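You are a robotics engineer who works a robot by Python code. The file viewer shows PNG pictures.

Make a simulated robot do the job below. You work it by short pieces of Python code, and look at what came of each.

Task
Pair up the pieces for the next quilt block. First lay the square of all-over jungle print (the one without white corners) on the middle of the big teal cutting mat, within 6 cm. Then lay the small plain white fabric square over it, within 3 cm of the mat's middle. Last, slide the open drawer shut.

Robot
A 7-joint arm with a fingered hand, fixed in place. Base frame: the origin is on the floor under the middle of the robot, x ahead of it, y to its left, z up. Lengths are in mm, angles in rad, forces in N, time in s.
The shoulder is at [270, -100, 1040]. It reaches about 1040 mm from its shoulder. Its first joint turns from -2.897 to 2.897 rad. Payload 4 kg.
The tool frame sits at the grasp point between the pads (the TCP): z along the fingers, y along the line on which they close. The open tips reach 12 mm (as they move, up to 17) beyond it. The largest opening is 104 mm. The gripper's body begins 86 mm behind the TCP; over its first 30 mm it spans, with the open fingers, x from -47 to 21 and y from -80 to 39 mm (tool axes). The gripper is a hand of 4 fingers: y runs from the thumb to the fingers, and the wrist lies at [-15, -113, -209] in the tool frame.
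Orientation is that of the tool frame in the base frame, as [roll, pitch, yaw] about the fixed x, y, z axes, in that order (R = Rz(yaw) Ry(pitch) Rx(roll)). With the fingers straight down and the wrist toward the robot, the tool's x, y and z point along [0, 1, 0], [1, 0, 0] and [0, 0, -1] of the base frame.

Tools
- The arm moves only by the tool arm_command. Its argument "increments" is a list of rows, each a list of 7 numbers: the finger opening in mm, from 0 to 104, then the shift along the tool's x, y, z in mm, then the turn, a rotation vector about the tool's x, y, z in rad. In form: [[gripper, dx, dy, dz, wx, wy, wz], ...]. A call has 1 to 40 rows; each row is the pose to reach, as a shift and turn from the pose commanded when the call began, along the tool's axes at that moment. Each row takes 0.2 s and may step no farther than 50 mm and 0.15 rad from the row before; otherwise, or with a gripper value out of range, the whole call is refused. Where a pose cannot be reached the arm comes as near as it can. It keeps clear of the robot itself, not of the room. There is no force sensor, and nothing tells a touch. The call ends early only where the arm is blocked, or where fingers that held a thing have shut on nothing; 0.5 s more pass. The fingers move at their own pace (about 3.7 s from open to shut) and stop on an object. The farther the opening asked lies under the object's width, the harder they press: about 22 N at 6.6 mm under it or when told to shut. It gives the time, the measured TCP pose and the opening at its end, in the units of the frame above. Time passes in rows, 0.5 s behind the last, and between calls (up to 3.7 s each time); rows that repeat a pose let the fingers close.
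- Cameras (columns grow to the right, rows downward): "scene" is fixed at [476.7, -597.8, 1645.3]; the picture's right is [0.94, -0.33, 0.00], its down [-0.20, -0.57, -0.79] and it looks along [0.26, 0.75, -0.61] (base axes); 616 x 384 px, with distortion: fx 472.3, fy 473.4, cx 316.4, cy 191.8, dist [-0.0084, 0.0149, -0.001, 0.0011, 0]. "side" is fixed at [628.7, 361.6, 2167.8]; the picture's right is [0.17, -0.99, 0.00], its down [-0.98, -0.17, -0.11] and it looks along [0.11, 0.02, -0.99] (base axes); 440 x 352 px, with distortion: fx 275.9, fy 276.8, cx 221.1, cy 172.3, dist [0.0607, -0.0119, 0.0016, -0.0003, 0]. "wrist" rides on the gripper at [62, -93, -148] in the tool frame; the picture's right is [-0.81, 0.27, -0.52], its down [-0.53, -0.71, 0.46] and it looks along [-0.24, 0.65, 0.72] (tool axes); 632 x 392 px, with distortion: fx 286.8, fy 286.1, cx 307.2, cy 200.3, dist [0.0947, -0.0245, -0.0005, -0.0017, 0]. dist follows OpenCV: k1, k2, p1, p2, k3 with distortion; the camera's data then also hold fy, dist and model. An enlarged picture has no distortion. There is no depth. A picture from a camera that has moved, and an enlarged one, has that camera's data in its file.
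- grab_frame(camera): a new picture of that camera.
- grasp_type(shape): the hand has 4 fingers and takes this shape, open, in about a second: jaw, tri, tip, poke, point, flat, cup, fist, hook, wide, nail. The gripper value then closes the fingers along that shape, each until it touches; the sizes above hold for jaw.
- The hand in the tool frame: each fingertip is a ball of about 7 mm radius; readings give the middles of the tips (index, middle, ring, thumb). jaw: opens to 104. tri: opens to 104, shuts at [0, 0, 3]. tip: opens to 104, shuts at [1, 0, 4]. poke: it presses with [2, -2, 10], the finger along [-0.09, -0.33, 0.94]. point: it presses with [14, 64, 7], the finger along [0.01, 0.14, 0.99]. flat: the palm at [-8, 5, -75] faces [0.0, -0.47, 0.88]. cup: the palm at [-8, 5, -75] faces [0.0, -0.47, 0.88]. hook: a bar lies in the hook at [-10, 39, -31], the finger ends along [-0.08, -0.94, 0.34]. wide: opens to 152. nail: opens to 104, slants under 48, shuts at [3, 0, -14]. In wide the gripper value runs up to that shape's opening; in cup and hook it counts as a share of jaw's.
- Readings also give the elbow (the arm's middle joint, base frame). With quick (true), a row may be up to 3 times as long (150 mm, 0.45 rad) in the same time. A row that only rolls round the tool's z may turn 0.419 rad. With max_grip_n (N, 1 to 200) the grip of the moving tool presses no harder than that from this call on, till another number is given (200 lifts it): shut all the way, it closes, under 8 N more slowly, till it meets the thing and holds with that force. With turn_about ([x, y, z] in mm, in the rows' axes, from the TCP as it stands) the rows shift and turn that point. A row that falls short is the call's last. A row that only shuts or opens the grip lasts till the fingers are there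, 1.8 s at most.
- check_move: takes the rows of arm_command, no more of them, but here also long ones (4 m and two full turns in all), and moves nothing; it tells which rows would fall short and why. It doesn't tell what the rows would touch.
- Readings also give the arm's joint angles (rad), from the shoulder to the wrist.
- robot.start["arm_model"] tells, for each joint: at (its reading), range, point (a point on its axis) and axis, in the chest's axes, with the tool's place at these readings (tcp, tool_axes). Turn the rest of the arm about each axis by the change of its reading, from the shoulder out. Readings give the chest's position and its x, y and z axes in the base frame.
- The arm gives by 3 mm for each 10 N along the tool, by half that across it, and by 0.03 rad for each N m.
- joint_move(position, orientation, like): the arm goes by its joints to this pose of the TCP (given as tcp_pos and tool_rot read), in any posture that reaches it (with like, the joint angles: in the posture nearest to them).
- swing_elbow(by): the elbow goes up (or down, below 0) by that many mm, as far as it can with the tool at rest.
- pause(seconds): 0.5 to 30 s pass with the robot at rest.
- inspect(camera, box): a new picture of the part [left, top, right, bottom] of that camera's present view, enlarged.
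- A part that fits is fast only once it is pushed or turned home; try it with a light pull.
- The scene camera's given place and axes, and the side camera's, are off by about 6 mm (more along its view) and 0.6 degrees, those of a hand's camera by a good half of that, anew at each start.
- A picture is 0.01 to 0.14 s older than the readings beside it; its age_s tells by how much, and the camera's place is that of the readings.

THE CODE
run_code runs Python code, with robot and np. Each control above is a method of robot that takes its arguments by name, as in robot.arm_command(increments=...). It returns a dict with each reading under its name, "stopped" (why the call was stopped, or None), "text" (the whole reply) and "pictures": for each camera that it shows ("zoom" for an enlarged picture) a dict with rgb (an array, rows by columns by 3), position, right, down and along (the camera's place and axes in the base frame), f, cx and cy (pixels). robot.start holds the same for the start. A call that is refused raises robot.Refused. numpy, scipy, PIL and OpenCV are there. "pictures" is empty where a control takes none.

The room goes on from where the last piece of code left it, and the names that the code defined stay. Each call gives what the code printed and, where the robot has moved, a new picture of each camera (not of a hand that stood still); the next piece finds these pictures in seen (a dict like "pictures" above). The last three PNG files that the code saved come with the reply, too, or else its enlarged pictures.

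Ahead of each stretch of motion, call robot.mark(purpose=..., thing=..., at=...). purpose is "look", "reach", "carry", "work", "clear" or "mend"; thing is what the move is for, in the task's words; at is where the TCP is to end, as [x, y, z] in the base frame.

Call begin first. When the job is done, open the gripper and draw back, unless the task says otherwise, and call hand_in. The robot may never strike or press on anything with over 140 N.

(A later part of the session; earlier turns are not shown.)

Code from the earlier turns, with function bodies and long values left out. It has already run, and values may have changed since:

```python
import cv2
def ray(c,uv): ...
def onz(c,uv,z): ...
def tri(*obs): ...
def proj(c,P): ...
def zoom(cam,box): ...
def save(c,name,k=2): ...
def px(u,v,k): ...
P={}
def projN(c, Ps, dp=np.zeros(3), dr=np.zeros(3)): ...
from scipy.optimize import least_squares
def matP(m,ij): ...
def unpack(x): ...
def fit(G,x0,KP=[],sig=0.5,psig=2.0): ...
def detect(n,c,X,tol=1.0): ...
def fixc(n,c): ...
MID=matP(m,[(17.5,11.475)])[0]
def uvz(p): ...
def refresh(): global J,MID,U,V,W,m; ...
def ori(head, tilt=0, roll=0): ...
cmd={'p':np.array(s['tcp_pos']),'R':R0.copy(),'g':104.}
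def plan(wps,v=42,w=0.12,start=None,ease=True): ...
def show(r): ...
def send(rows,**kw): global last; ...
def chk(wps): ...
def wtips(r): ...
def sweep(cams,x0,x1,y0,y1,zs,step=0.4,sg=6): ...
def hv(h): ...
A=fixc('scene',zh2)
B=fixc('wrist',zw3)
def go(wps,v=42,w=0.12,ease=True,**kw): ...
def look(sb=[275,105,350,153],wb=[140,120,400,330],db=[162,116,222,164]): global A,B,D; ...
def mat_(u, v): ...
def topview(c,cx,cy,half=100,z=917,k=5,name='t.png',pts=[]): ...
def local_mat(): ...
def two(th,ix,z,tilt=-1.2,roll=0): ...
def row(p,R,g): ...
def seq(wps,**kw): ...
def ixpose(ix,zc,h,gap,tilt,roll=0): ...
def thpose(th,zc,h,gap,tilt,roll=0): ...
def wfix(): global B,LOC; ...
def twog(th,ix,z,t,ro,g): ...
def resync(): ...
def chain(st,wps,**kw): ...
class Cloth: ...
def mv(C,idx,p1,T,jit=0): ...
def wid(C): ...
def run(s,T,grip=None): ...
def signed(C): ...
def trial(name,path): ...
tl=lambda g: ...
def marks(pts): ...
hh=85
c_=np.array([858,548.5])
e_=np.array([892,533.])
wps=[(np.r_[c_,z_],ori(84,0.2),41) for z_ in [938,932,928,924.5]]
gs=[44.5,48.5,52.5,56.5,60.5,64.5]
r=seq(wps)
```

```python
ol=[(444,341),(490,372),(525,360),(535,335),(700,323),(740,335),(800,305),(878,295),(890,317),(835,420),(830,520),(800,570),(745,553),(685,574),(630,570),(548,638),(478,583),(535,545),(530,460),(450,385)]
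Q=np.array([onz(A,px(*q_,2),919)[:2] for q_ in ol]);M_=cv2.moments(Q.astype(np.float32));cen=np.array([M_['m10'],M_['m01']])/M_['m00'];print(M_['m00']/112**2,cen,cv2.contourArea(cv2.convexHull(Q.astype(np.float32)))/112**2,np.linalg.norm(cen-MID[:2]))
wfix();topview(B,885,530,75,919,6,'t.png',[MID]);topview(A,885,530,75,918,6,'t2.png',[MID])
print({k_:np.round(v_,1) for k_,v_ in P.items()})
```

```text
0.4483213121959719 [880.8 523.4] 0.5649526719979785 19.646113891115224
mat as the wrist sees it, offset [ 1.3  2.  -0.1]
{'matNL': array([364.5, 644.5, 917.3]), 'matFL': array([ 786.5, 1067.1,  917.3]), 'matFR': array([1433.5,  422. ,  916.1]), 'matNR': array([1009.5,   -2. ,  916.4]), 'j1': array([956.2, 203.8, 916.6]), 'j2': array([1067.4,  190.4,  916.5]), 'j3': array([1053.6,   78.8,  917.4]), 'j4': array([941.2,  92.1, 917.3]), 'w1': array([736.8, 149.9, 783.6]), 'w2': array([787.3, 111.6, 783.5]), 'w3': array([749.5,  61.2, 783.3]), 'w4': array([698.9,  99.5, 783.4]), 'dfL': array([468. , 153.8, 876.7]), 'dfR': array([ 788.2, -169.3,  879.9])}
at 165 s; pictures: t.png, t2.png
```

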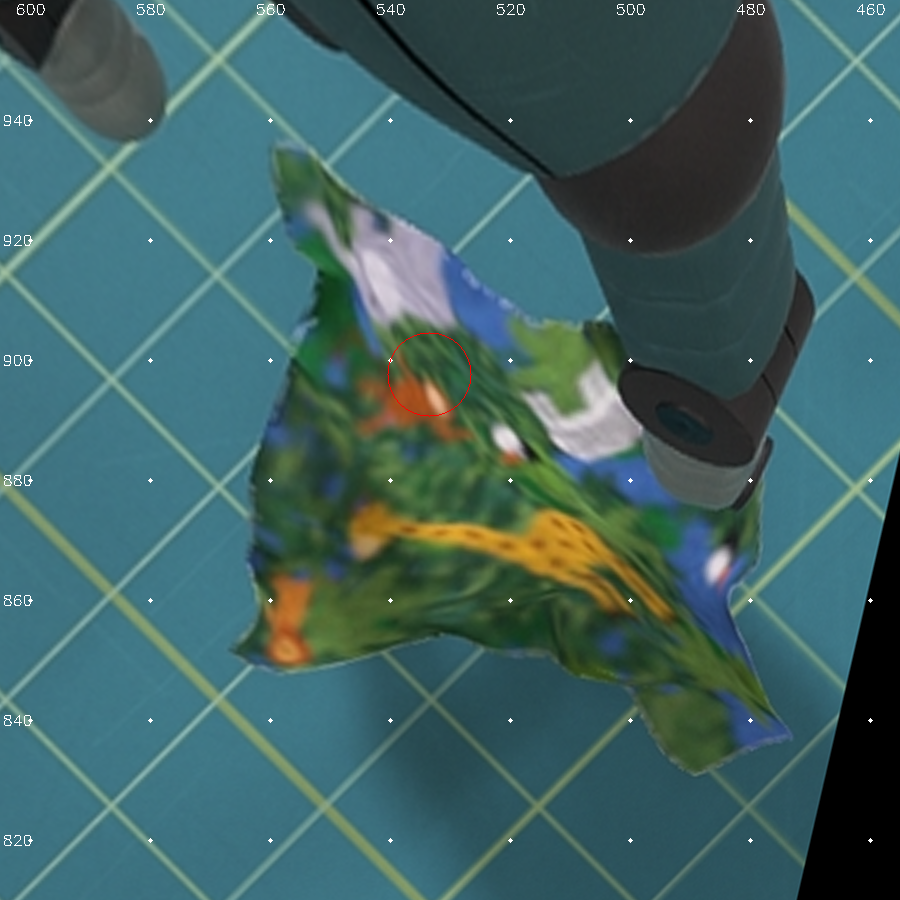

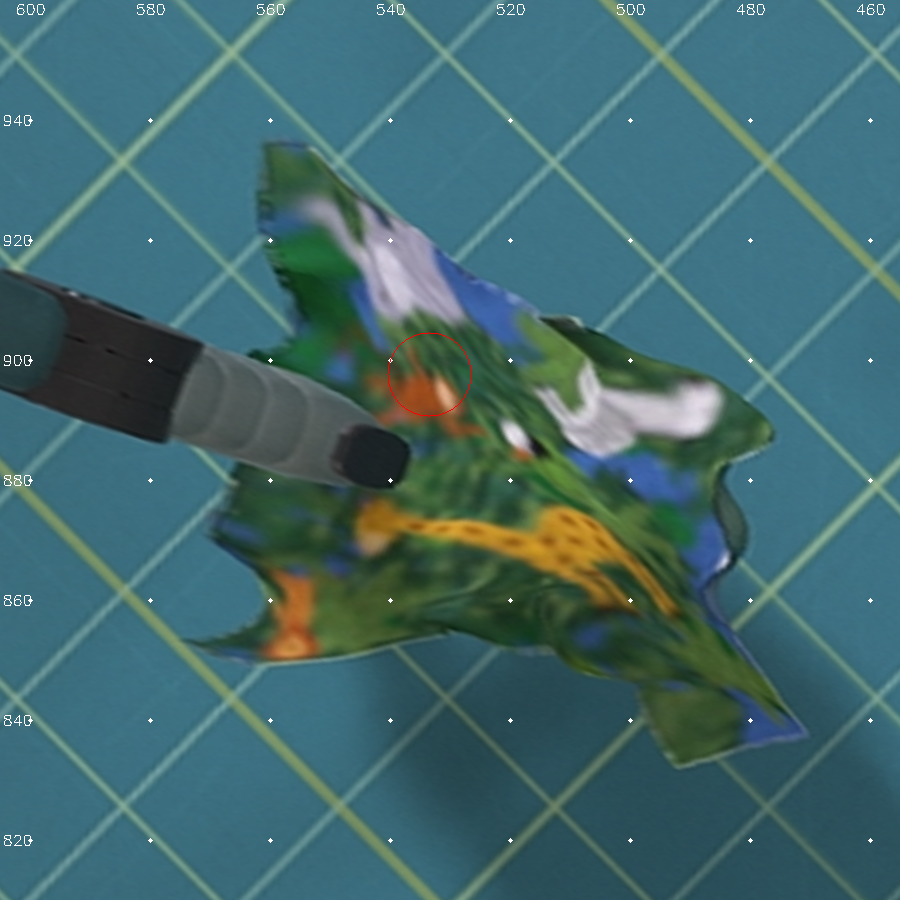

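```python
hh=53
robot.mark(purpose='reach',thing='small plain white fabric square',at=[743,105.6,812])
r=go([(np.array([815,320,985.]),ori(56,-0.5),52),(np.array([749,124,950.]),ori(hh,-1),36),(np.array([743,105.6,880.]),ori(hh,-1),36),(np.array([743,105.6,812.]),ori(hh,-1),36)],v=44)
look([285,245,365,305],[170,130,430,390],[240,158,315,218])
```

```text
t 169.7 stopped None tcp [743.9, 103.8, 810.7] err [ 0.9 -1.8 -1.3] roterr mrad [-1.9  2.   2.8] gap 36.7
 tips [[-0.7, 24.9, 4.7], [-8.6, -3.3, -47.7], [-25.3, -7.0, -55.1], [0.3, -26.2, 2.9]] 
 world [[759.4, 123.2, 805.6], [727.8, 83.1, 808.2]] q [0.264, 0.703, 0.623, 2.213, -0.26, -0.154, -0.513] elbow [565.5, -155.2, 1343.6]
at 170 s; pictures: scene, wrist, side, a.png, b.png, c.png
```

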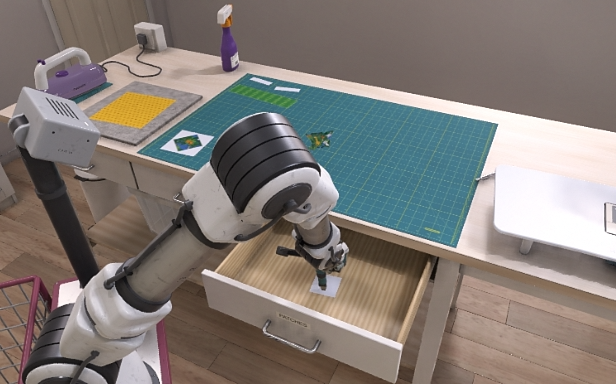

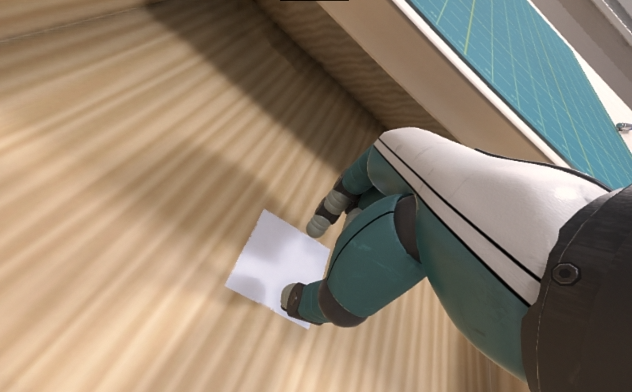

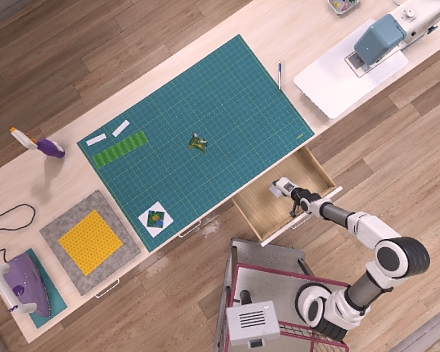

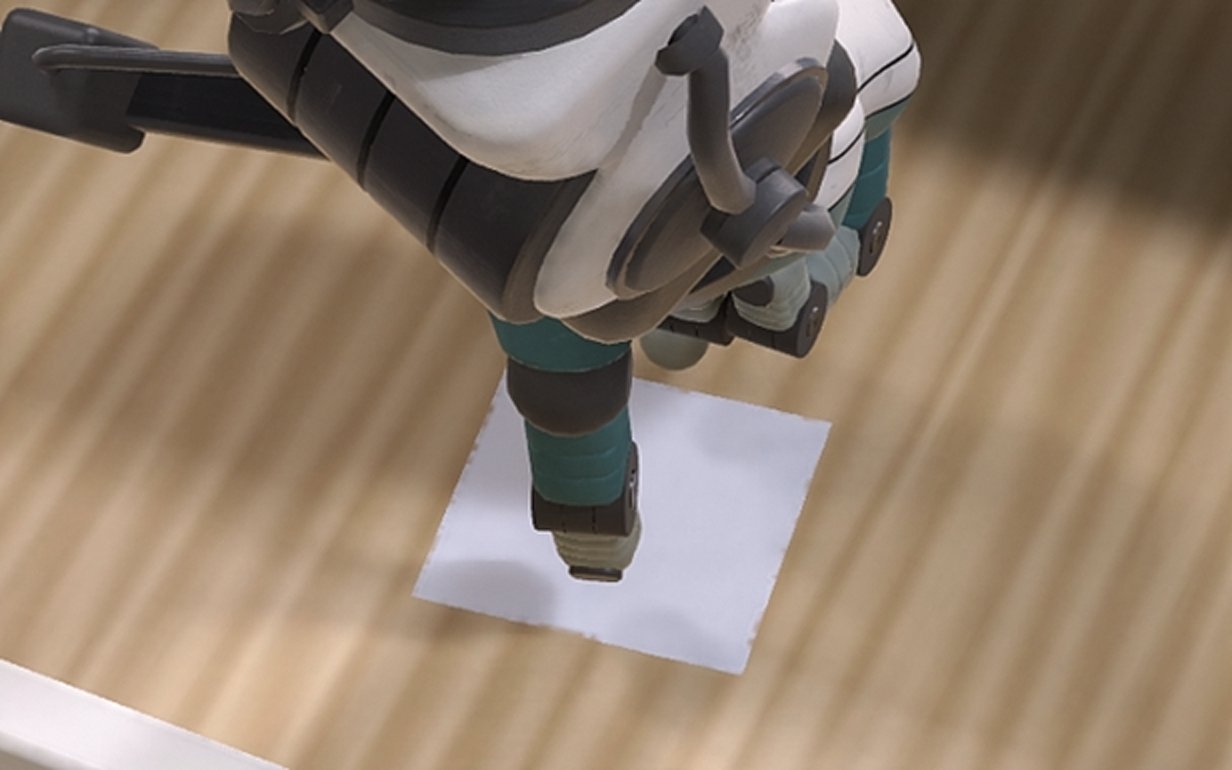

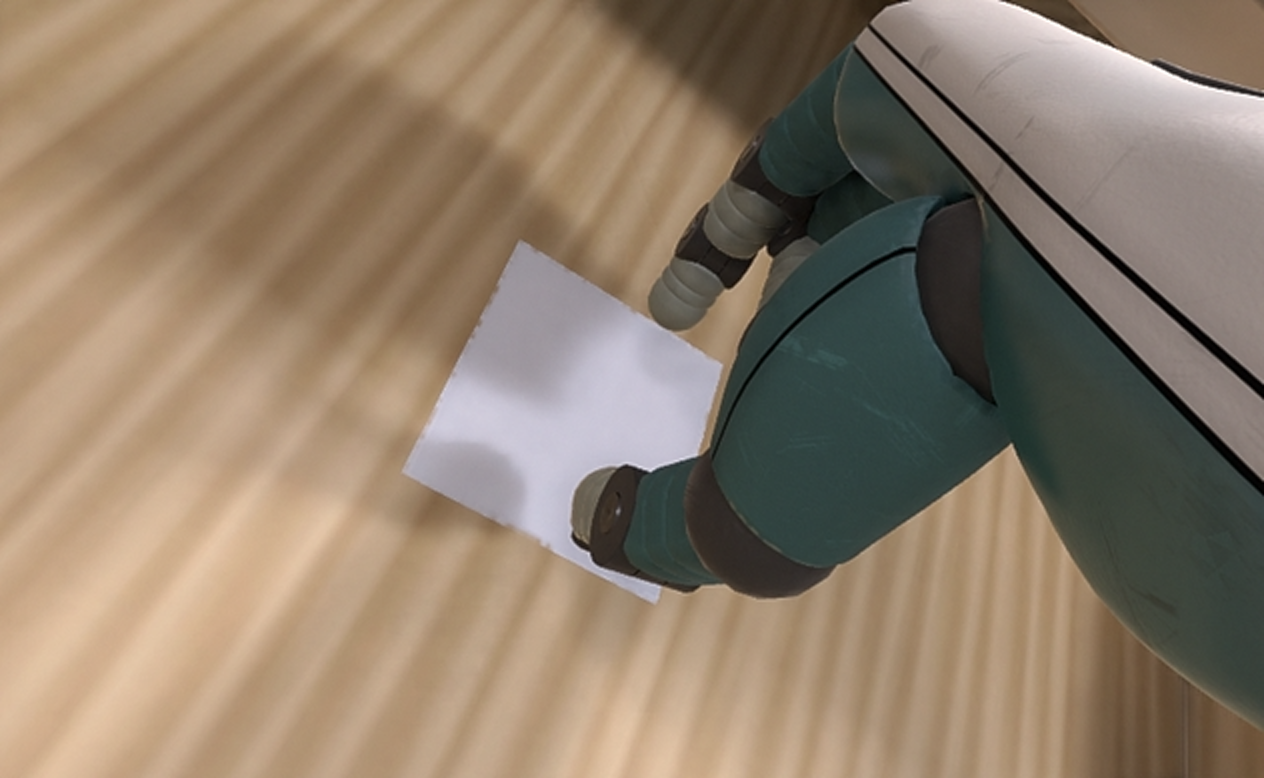

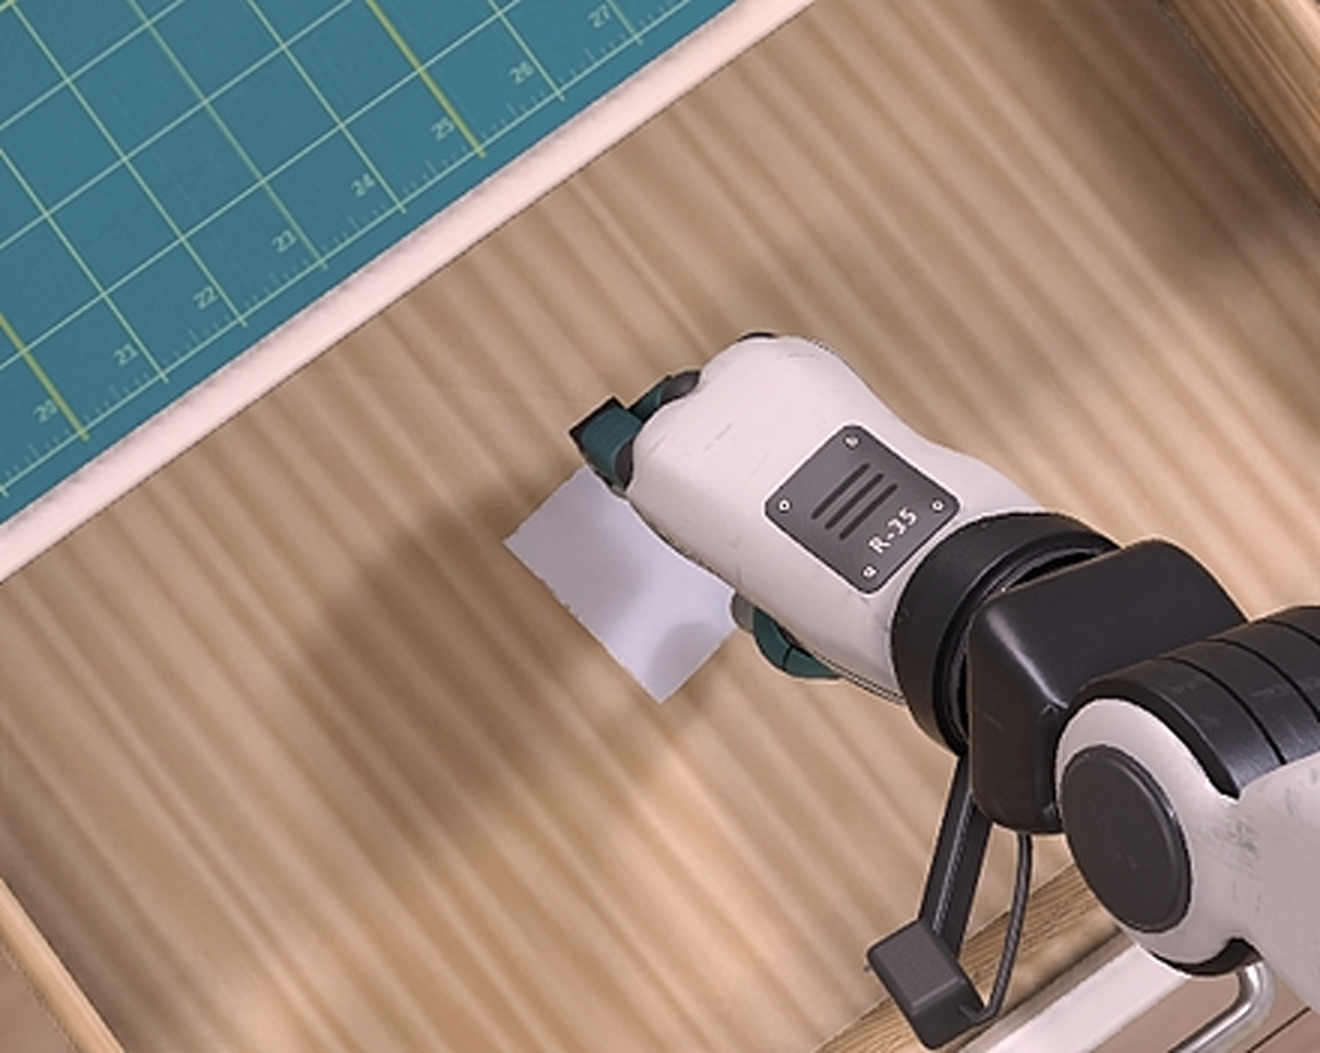

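```python
uvB=np.array([px(521,240,2),px(723,365,2),px(655,604,2),px(402,473,2)],float)
Wc=np.array([P[n_] for n_ in ['w1','w2','w3','w4']])
def res(t_):
    c=dict(B);c['position']=B['position']-t_;return (projN(c,Wc)-uvB).ravel()
o_=least_squares(res,np.zeros(3));print('square as wrist sees it, offset',o_.x,np.abs(o_.fun).max())
B=dict(B);B['position']=B['position']-o_.x
for n_,pa in [('w2',(831,423)),('w3',(743,674)),('w4',(412,595))]: print(n_,onz(A,px(*pa,2),783.4),P[n_])
print('w4 scene+side',tri((A,px(412,595,2)),(D,px(661,703,3))))
print('index',tri((A,px(673,336,2)),(B,px(677,301,2))),'thumb',tri((A,px(598,535,2)),(B,px(606,510,2))),wtips(r)[[0,3]])
marks([np.r_[t_[:2],783.4] for t_ in wtips(r)[[3,0]]])
s4=zoom('side',[180,128,216,157]);save(s4,'c.png',2)
```

```text
square as wrist sees it, offset [ 0.7  2.1 -1.2] 0.6490964093094931
w2 [787.1 111.8 783.4] [787.3 111.6 783.5]
w3 [749.3  61.3 783.4] [749.5  61.2 783.3]
w4 [698.6  99.4 783.4] [698.9  99.5 783.4]
w4 scene+side (array([698.9,  99.3, 783.4]), [0.3, 0.3])
index (array([758.7, 121.8, 808.4]), [0.5, 0.5]) thumb (array([728.4,  81.3, 807.9]), [0.1, 0.1]) [[759.4 123.2 805.6]
 [727.8  83.1 808.2]]
at 170 s; pictures: a.png, b.png, c.png
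```

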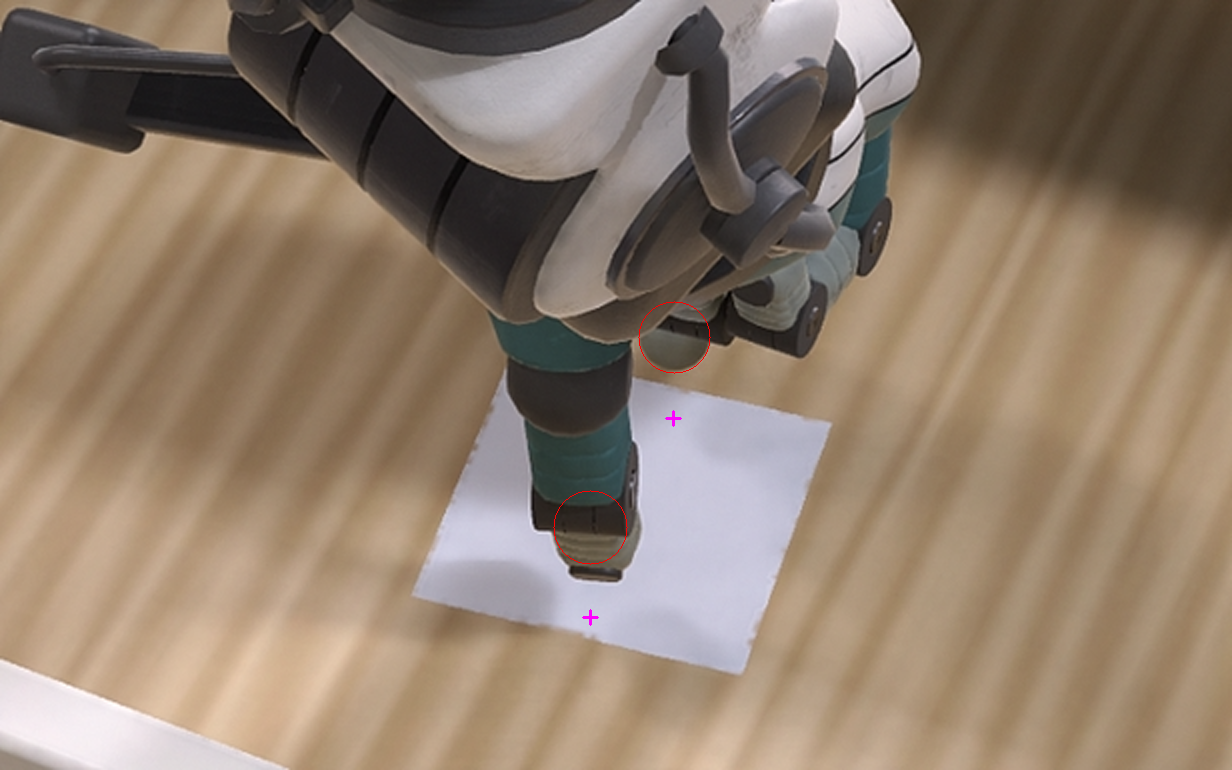

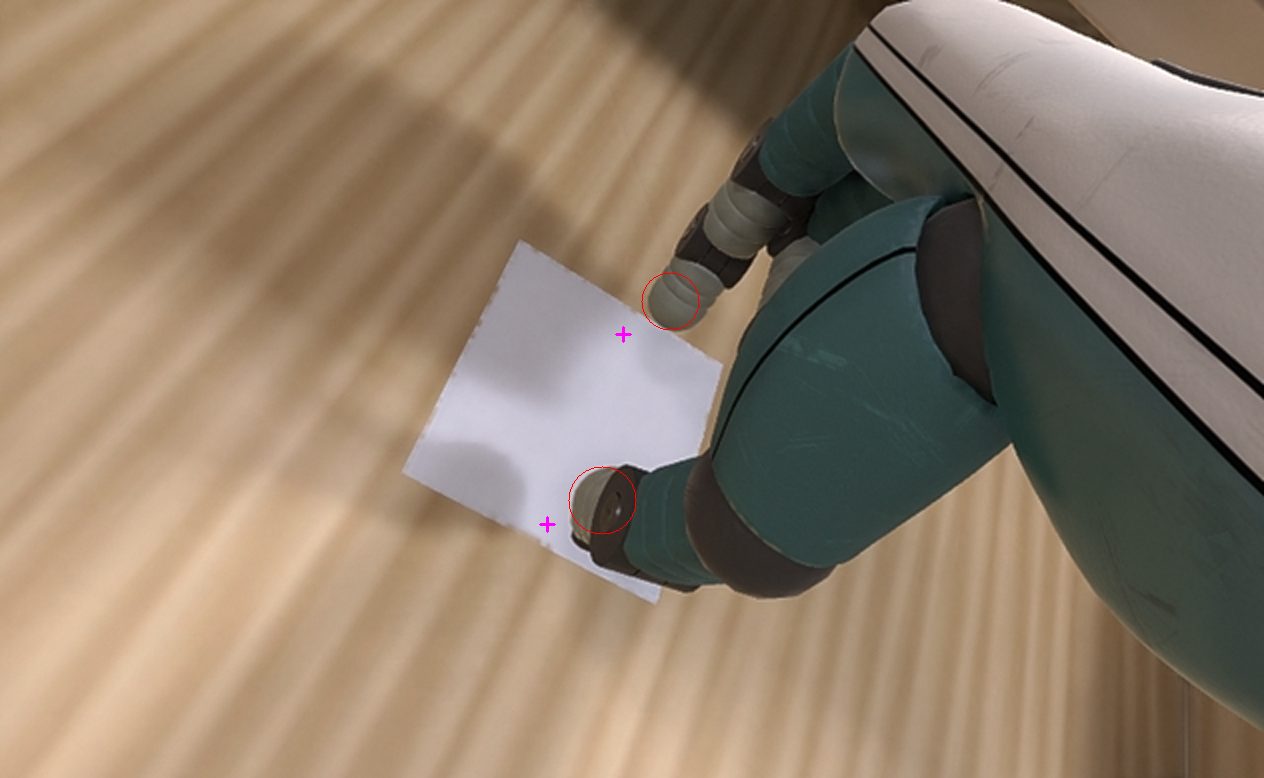

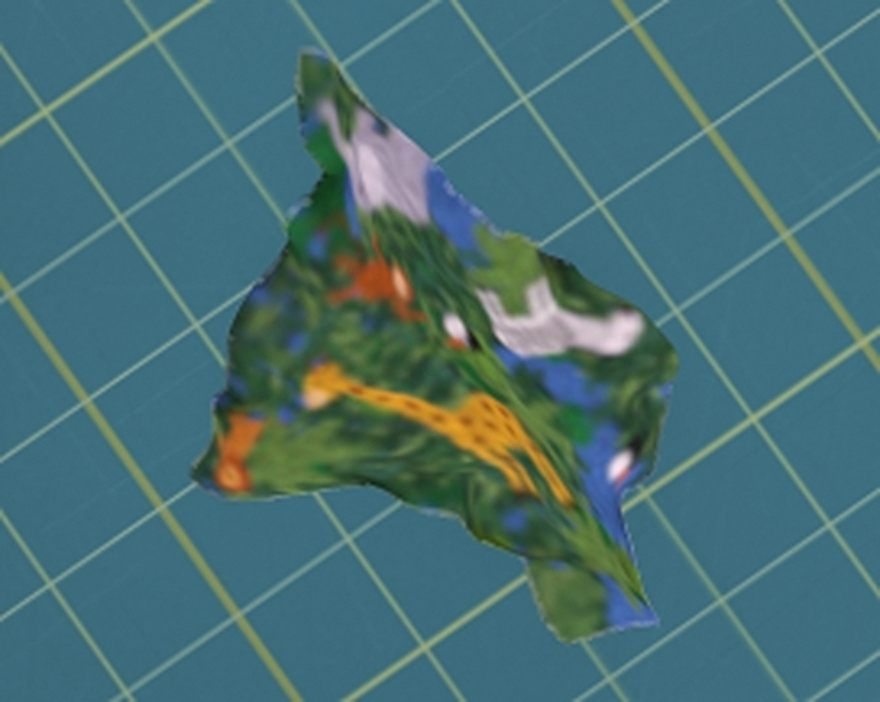

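```python
c_=np.array([742.9,110.1]);hh=53
wps=[(np.r_[c_-[0,1.5],806],ori(hh,-0.7),36)]+[(np.r_[c_,z_],ori(hh,-0.5),36) for z_ in [800,796,793]]
for g in [31,26,21,16,11,6,0]:
    wps.append((np.r_[c_-hv(hh)[:2]*(36-max(g,5))/2,793],ori(hh,float(np.interp(g,[5,20,36],[-3,-1.5,-0.5]))),g))
robot.mark(purpose='reach',thing='small plain white fabric square',at=[float(x) for x in wps[-1][0]])
r=seq(wps,max_grip_n=12)
look([285,245,365,305],[170,130,430,390],[240,158,315,218])
print(robot.check_move(increments=[[0,0,0,0,0,0,0]])['text'])
```

```text
t 172.4 stopped None tcp [735.2, 97.1, 793.7] err [ 1.6 -0.6  0.7] roterr mrad [0.2 4.2 3.6] gap 4.5
 tips [[1.4, 5.7, 3.1], [-7.3, -3.7, -48.7], [-24.8, -7.4, -57.3], [0.1, -5.8, 2.3]] 
 world [[737.4, 102.4, 790.3], [731.5, 92.5, 791.7]] q [0.225, 0.719, 0.572, 2.224, -0.253, -0.164, -0.522] elbow [571.7, -146.6, 1338.5]
every row is in reach
fingertips at the last pose, as now bent (base frame): [[736.0, 103.0, 789.0], [739.0, 92.0, 842.0], [751.0, 79.0, 850.0], [730.0, 93.0, 791.0]]
at 172 s; pictures: scene, wrist, side, a.png, b.png, c.png
```

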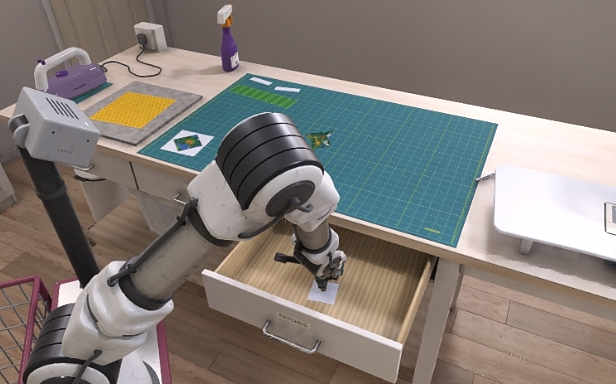

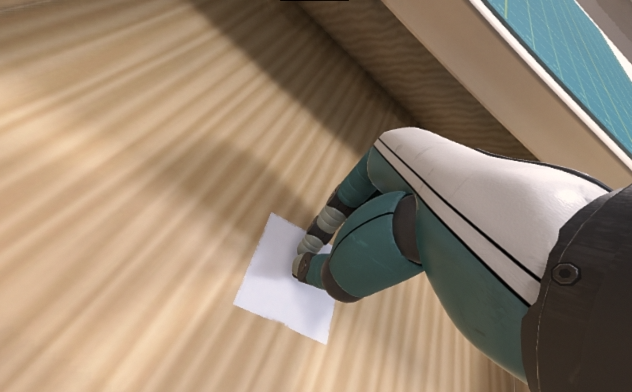

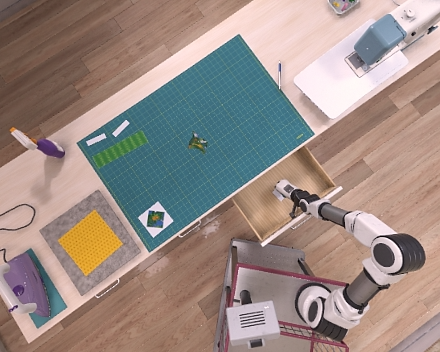

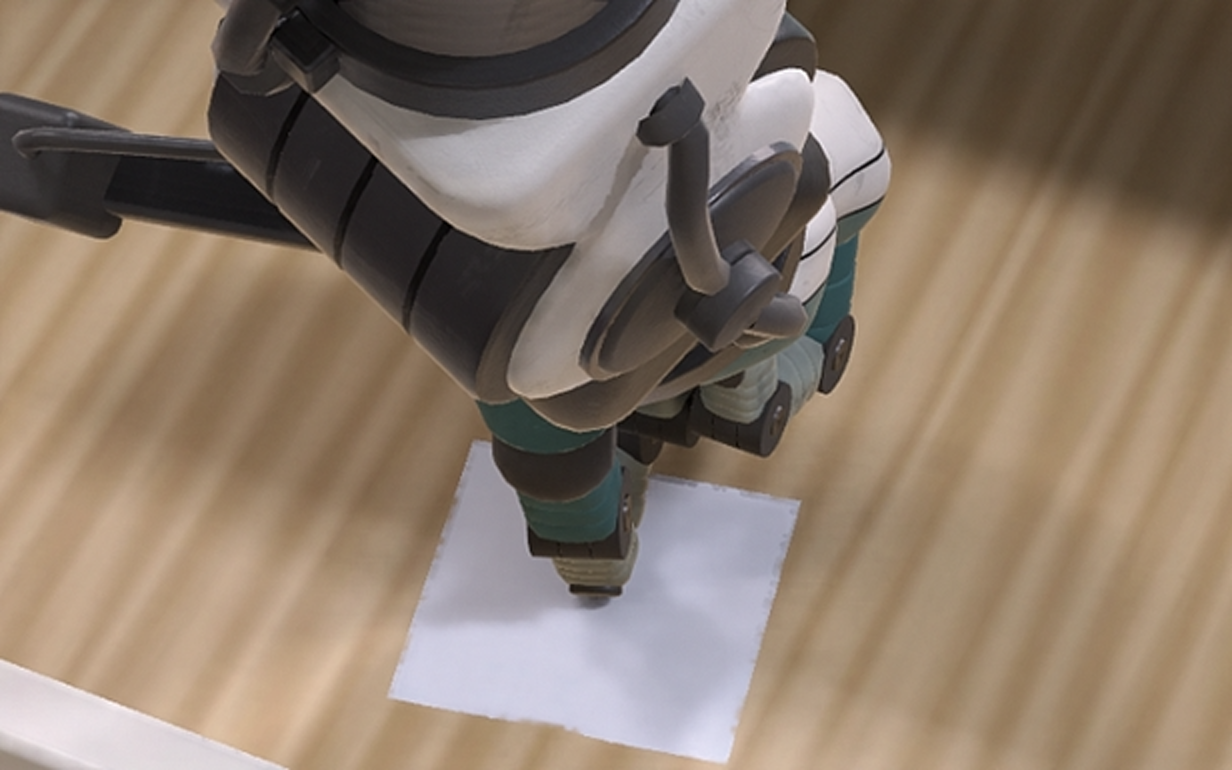

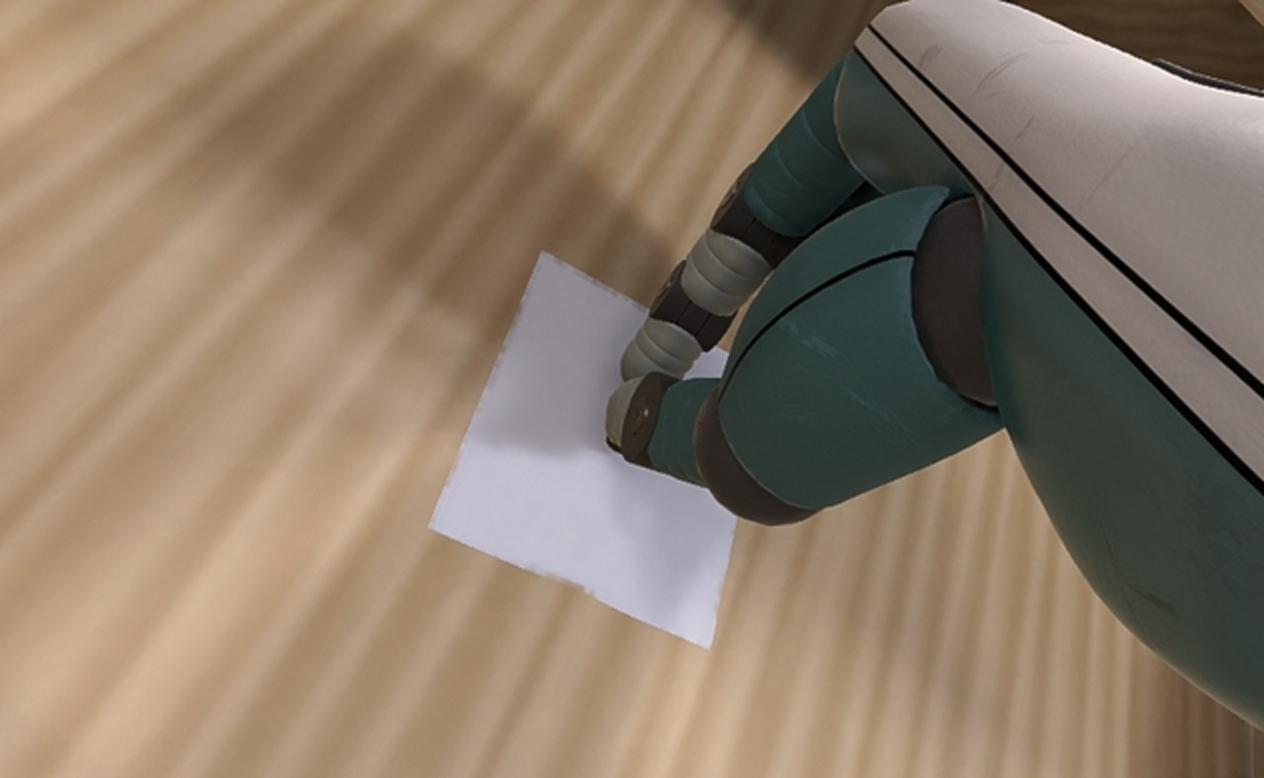

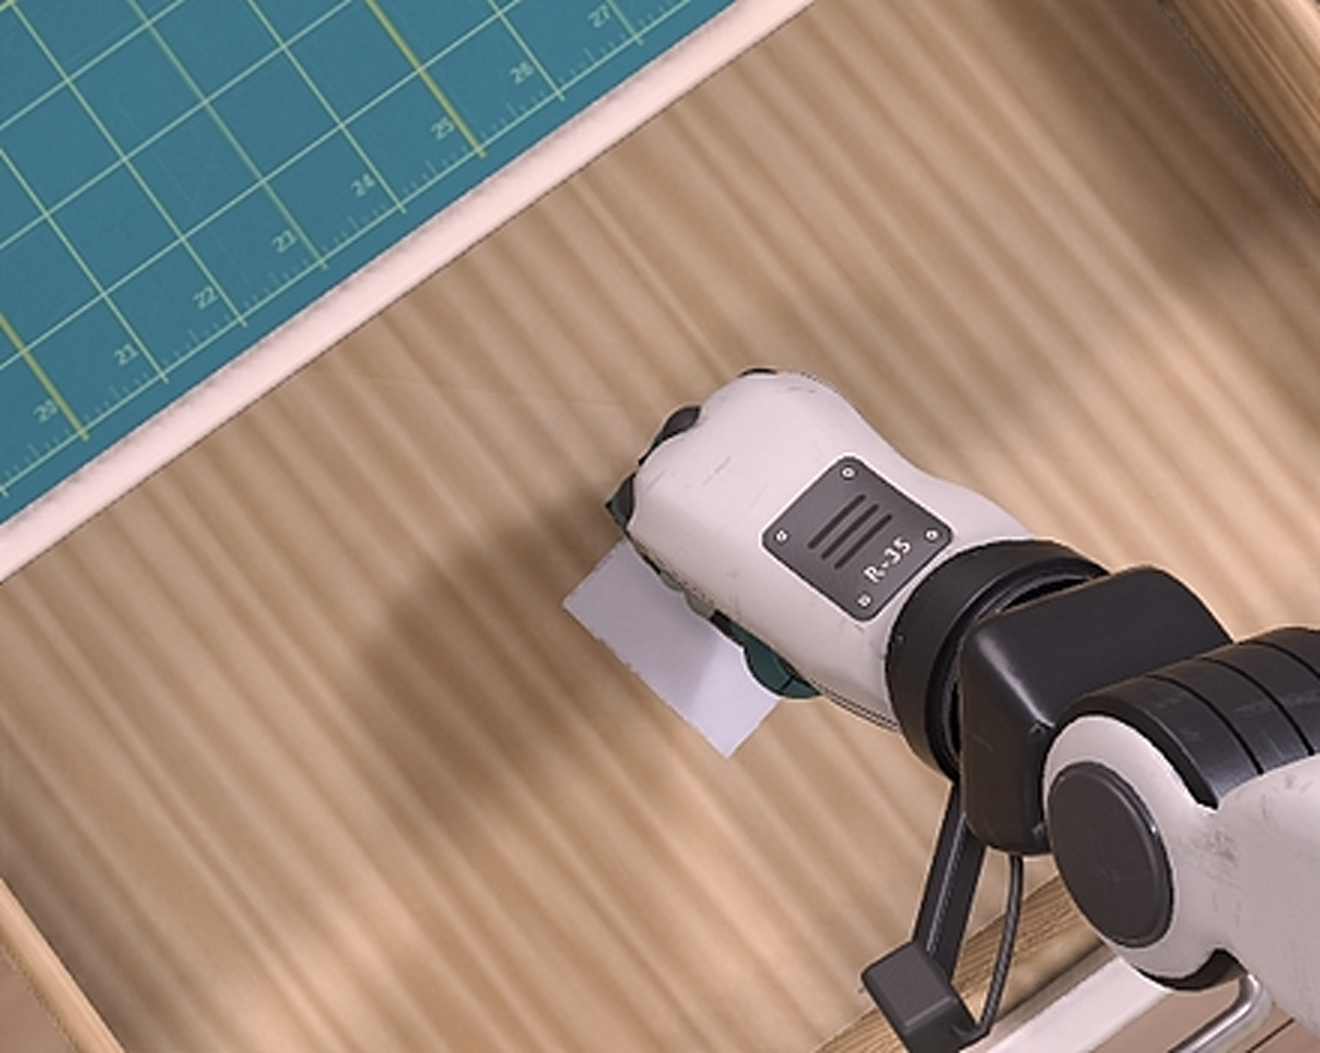

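```python
Wc=np.array([onz(A,px(*q_,2),783.4) for q_ in [(473,440),(801,501),(729,764),(388,697)]]);print(Wc,Wc.mean(0))
near=(Wc[2]+Wc[3])[:2]/2;far=(Wc[0]+Wc[1])[:2]/2;dd=far-near;hh=float(np.degrees(np.arctan2(dd[1],dd[0])));print(hh,np.linalg.norm(dd))
ix=near+hv(hh)[:2]*46+[-0.6,2.6]
w_=ixpose(ix,800,hh,42,2.5)
robot.mark(purpose='mend',thing='small plain white fabric square',at=[float(x) for x in w_[0]])
r=go([(cmd['p']+[0,0,8],cmd['R'],0),w_],v=5,ease=False)
look([280,255,360,315],[170,130,430,390],[240,158,315,218])
marks([np.r_[t_[:2],783.4] for t_ in wtips(r)[[3,0]]])
```

```text
[[721.7 131.  783.4]
 [774.5  95.8 783.4]
 [739.5  43.1 783.4]
 [686.8  78.4 783.4]] [730.7  87.1 783.4]
56.40713653424809 63.19582193730463
t 174.9 stopped None tcp [723.4, 79.0, 801.4] err [ 0.8  0.5 -0.9] roterr mrad [0.  4.8 4.5] gap 40.0
 tips [[-0.8, 28.4, 3.9], [-8.2, -3.9, -47.6], [-24.8, -7.0, -56.6], [-0.3, -29.3, 3.9]] 
 world [[739.9, 102.3, 798.7], [707.4, 54.7, 796.2]] q [0.426, 0.754, 0.71, 2.297, -0.382, -0.223, -0.559] elbow [564.4, -204.9, 1327.6]
at 175 s; pictures: scene, wrist, side, c.png, a.png, b.png
```

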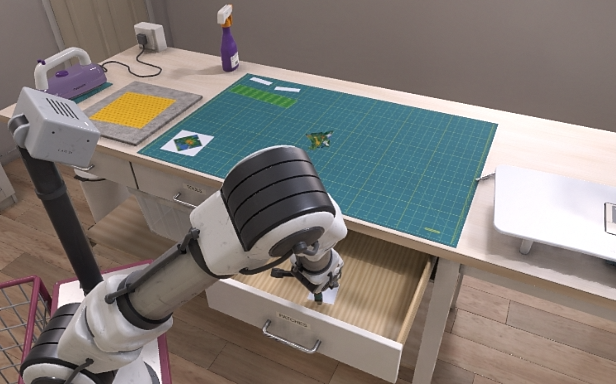

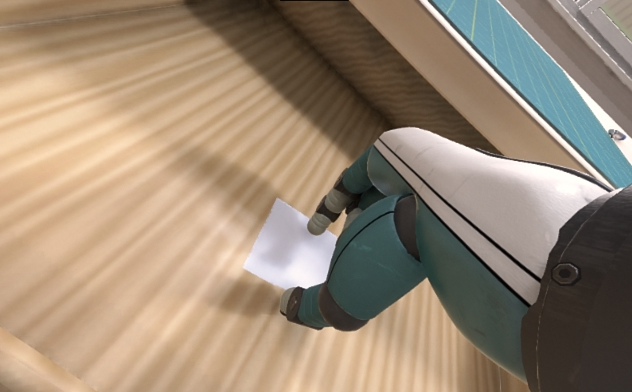

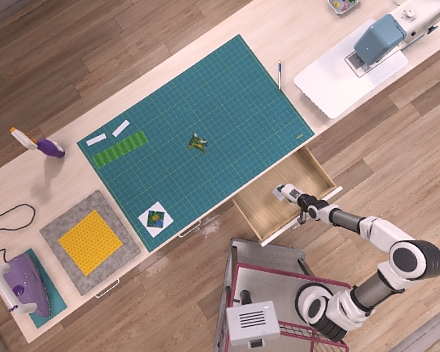

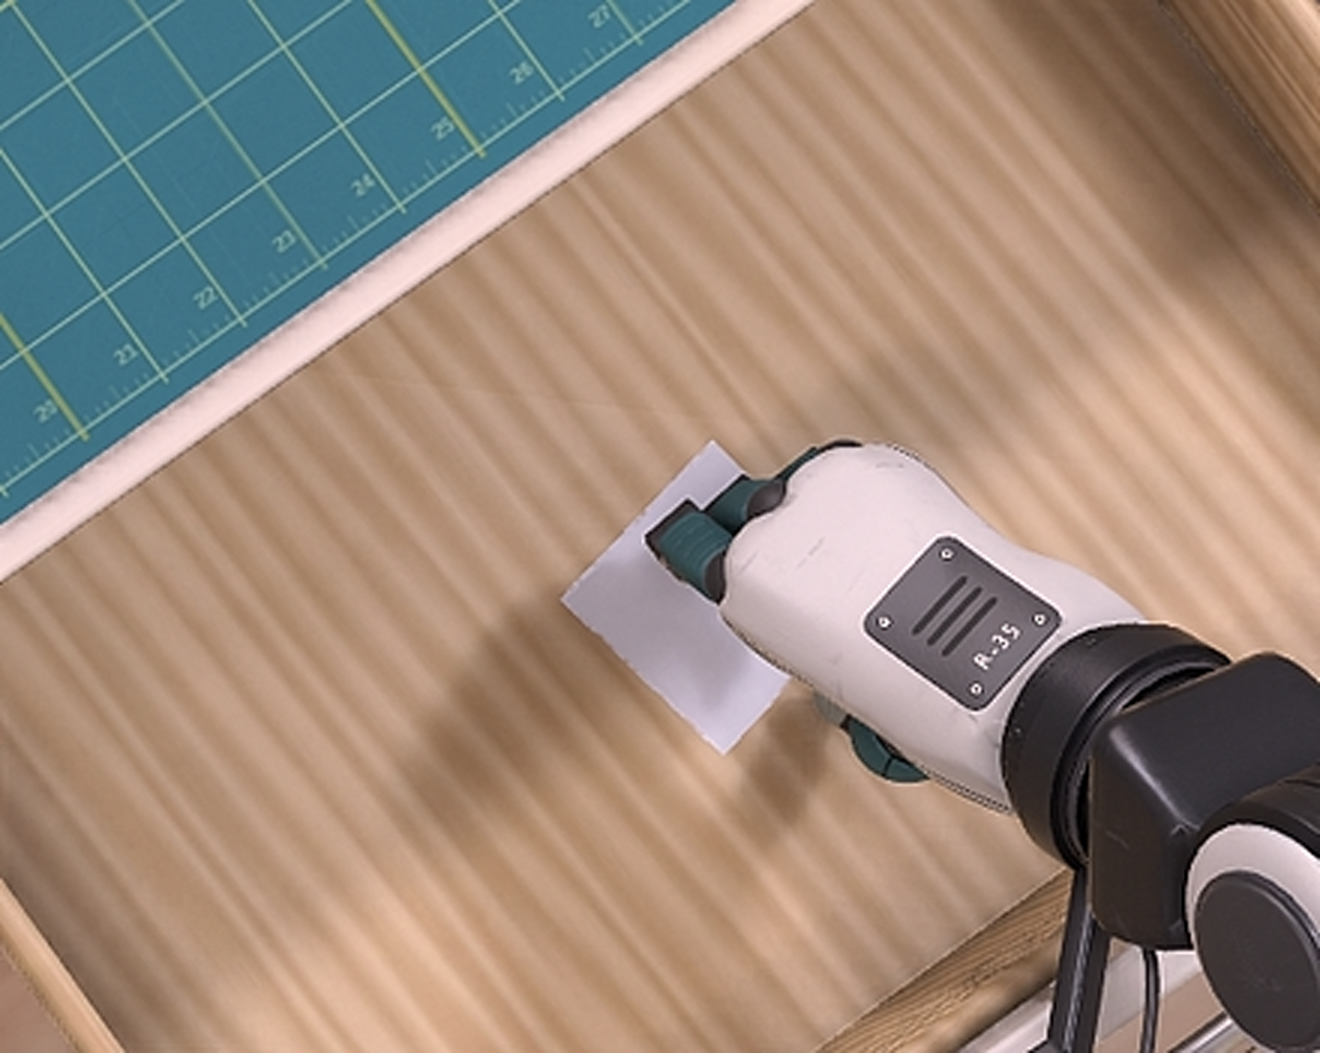

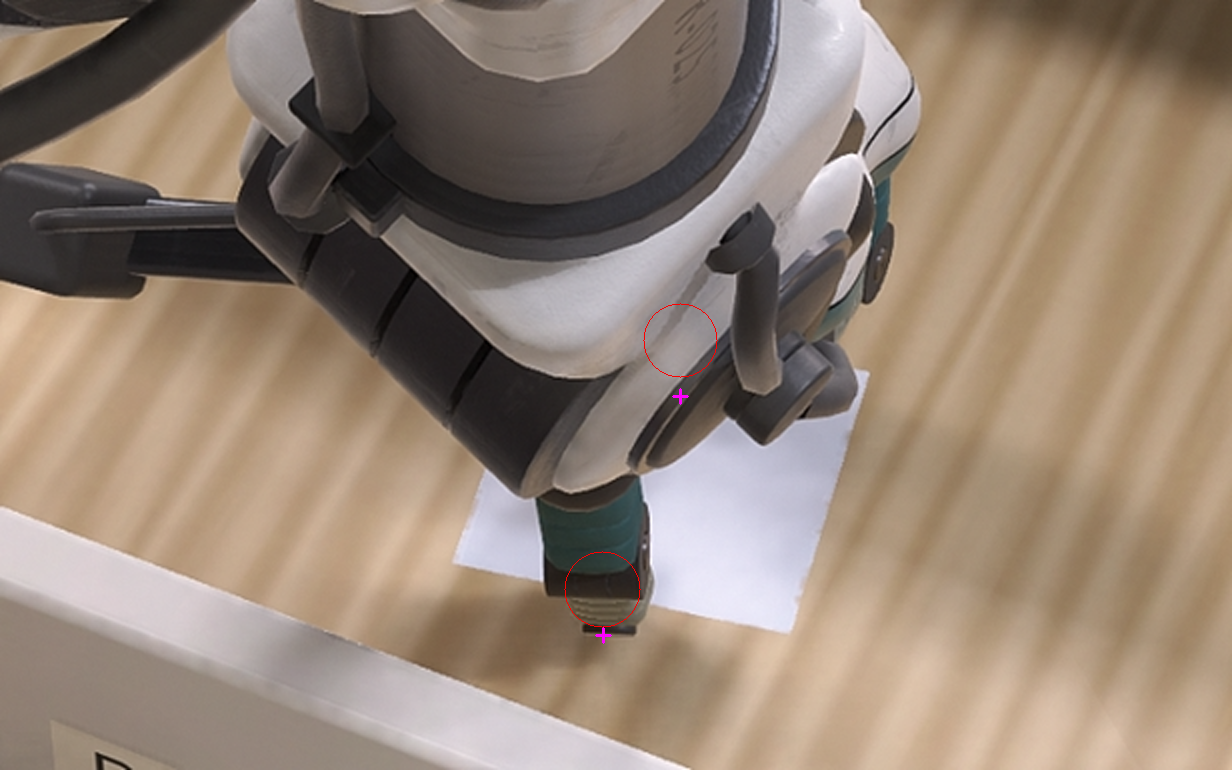

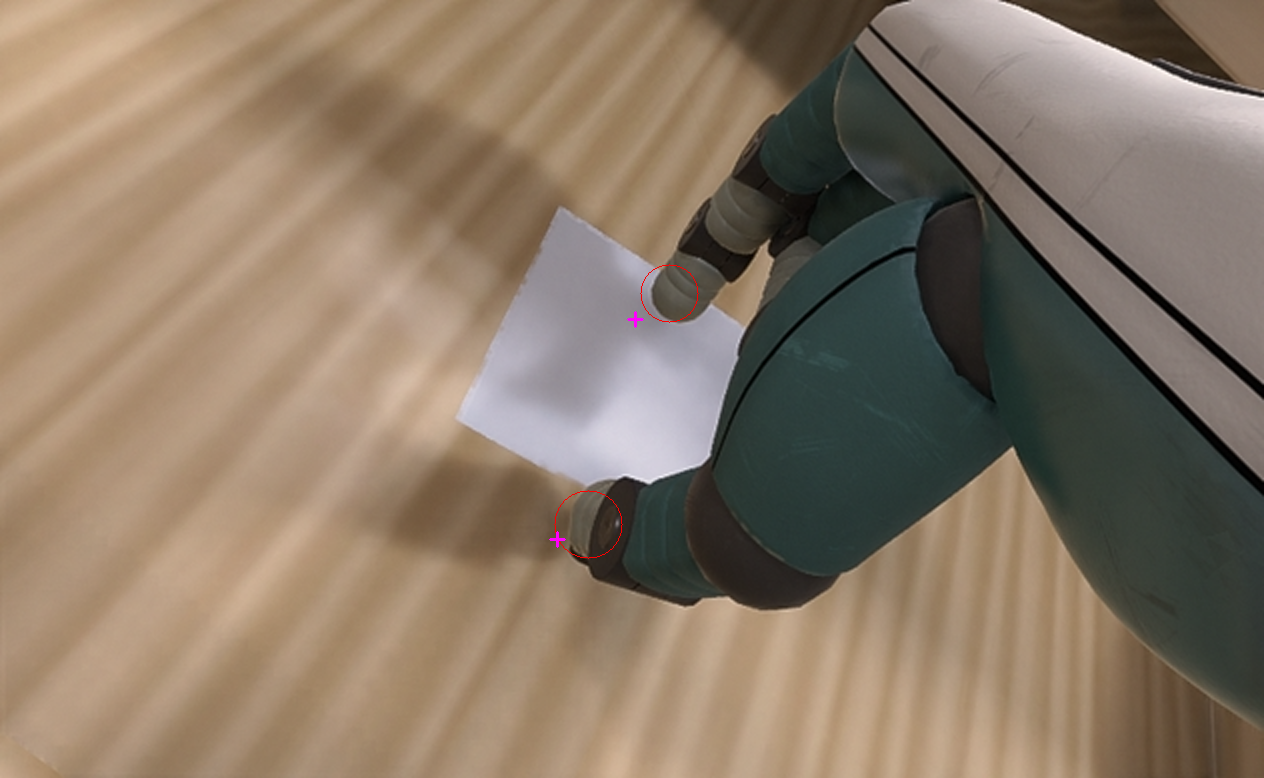

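```python
wps=[ixpose(ix,z_,hh,42,2.0) for z_ in [794,789.5,786.5]]
for g in [38,33,28,23,18,13,8,0]:
    p_,R_,_=ixpose(ix,786.5+(0 if g>20 else (20-g)/10),hh,max(g,6),2.0);wps.append((p_,R_,g))
robot.mark(purpose='reach',thing='small plain white fabric square',at=[float(x) for x in wps[-1][0]])
r=seq(wps,max_grip_n=20)
look([280,255,360,315],[170,130,430,390],[240,158,315,218])
print(robot.check_move(increments=[[0,0,0,0,0,0,0]])['text'])
```

```text
t 177.6 stopped None tcp [732.8, 93.8, 791.4] err [ 0.2  0.3 -0.3] roterr mrad [ 2.3  6.2 -4.5] gap 7.8
 tips [[3.1, 4.1, 2.1], [-7.6, -1.7, -59.3], [-25.5, -5.0, -66.2], [-1.5, -4.1, 0.3]] 
 world [[732.5, 99.0, 789.5], [731.8, 89.6, 791.0]] q [0.36, 0.78, 0.674, 2.251, -0.365, -0.218, -0.56] elbow [578.4, -189.0, 1320.0]
every row is in reach
fingertips at the last pose, as now bent (base frame): [[733.0, 98.0, 789.0], [737.0, 85.0, 850.0], [750.0, 74.0, 857.0], [731.0, 89.0, 791.0]]
at 178 s; pictures: scene, wrist, side, a.png, b.png, c.png
```

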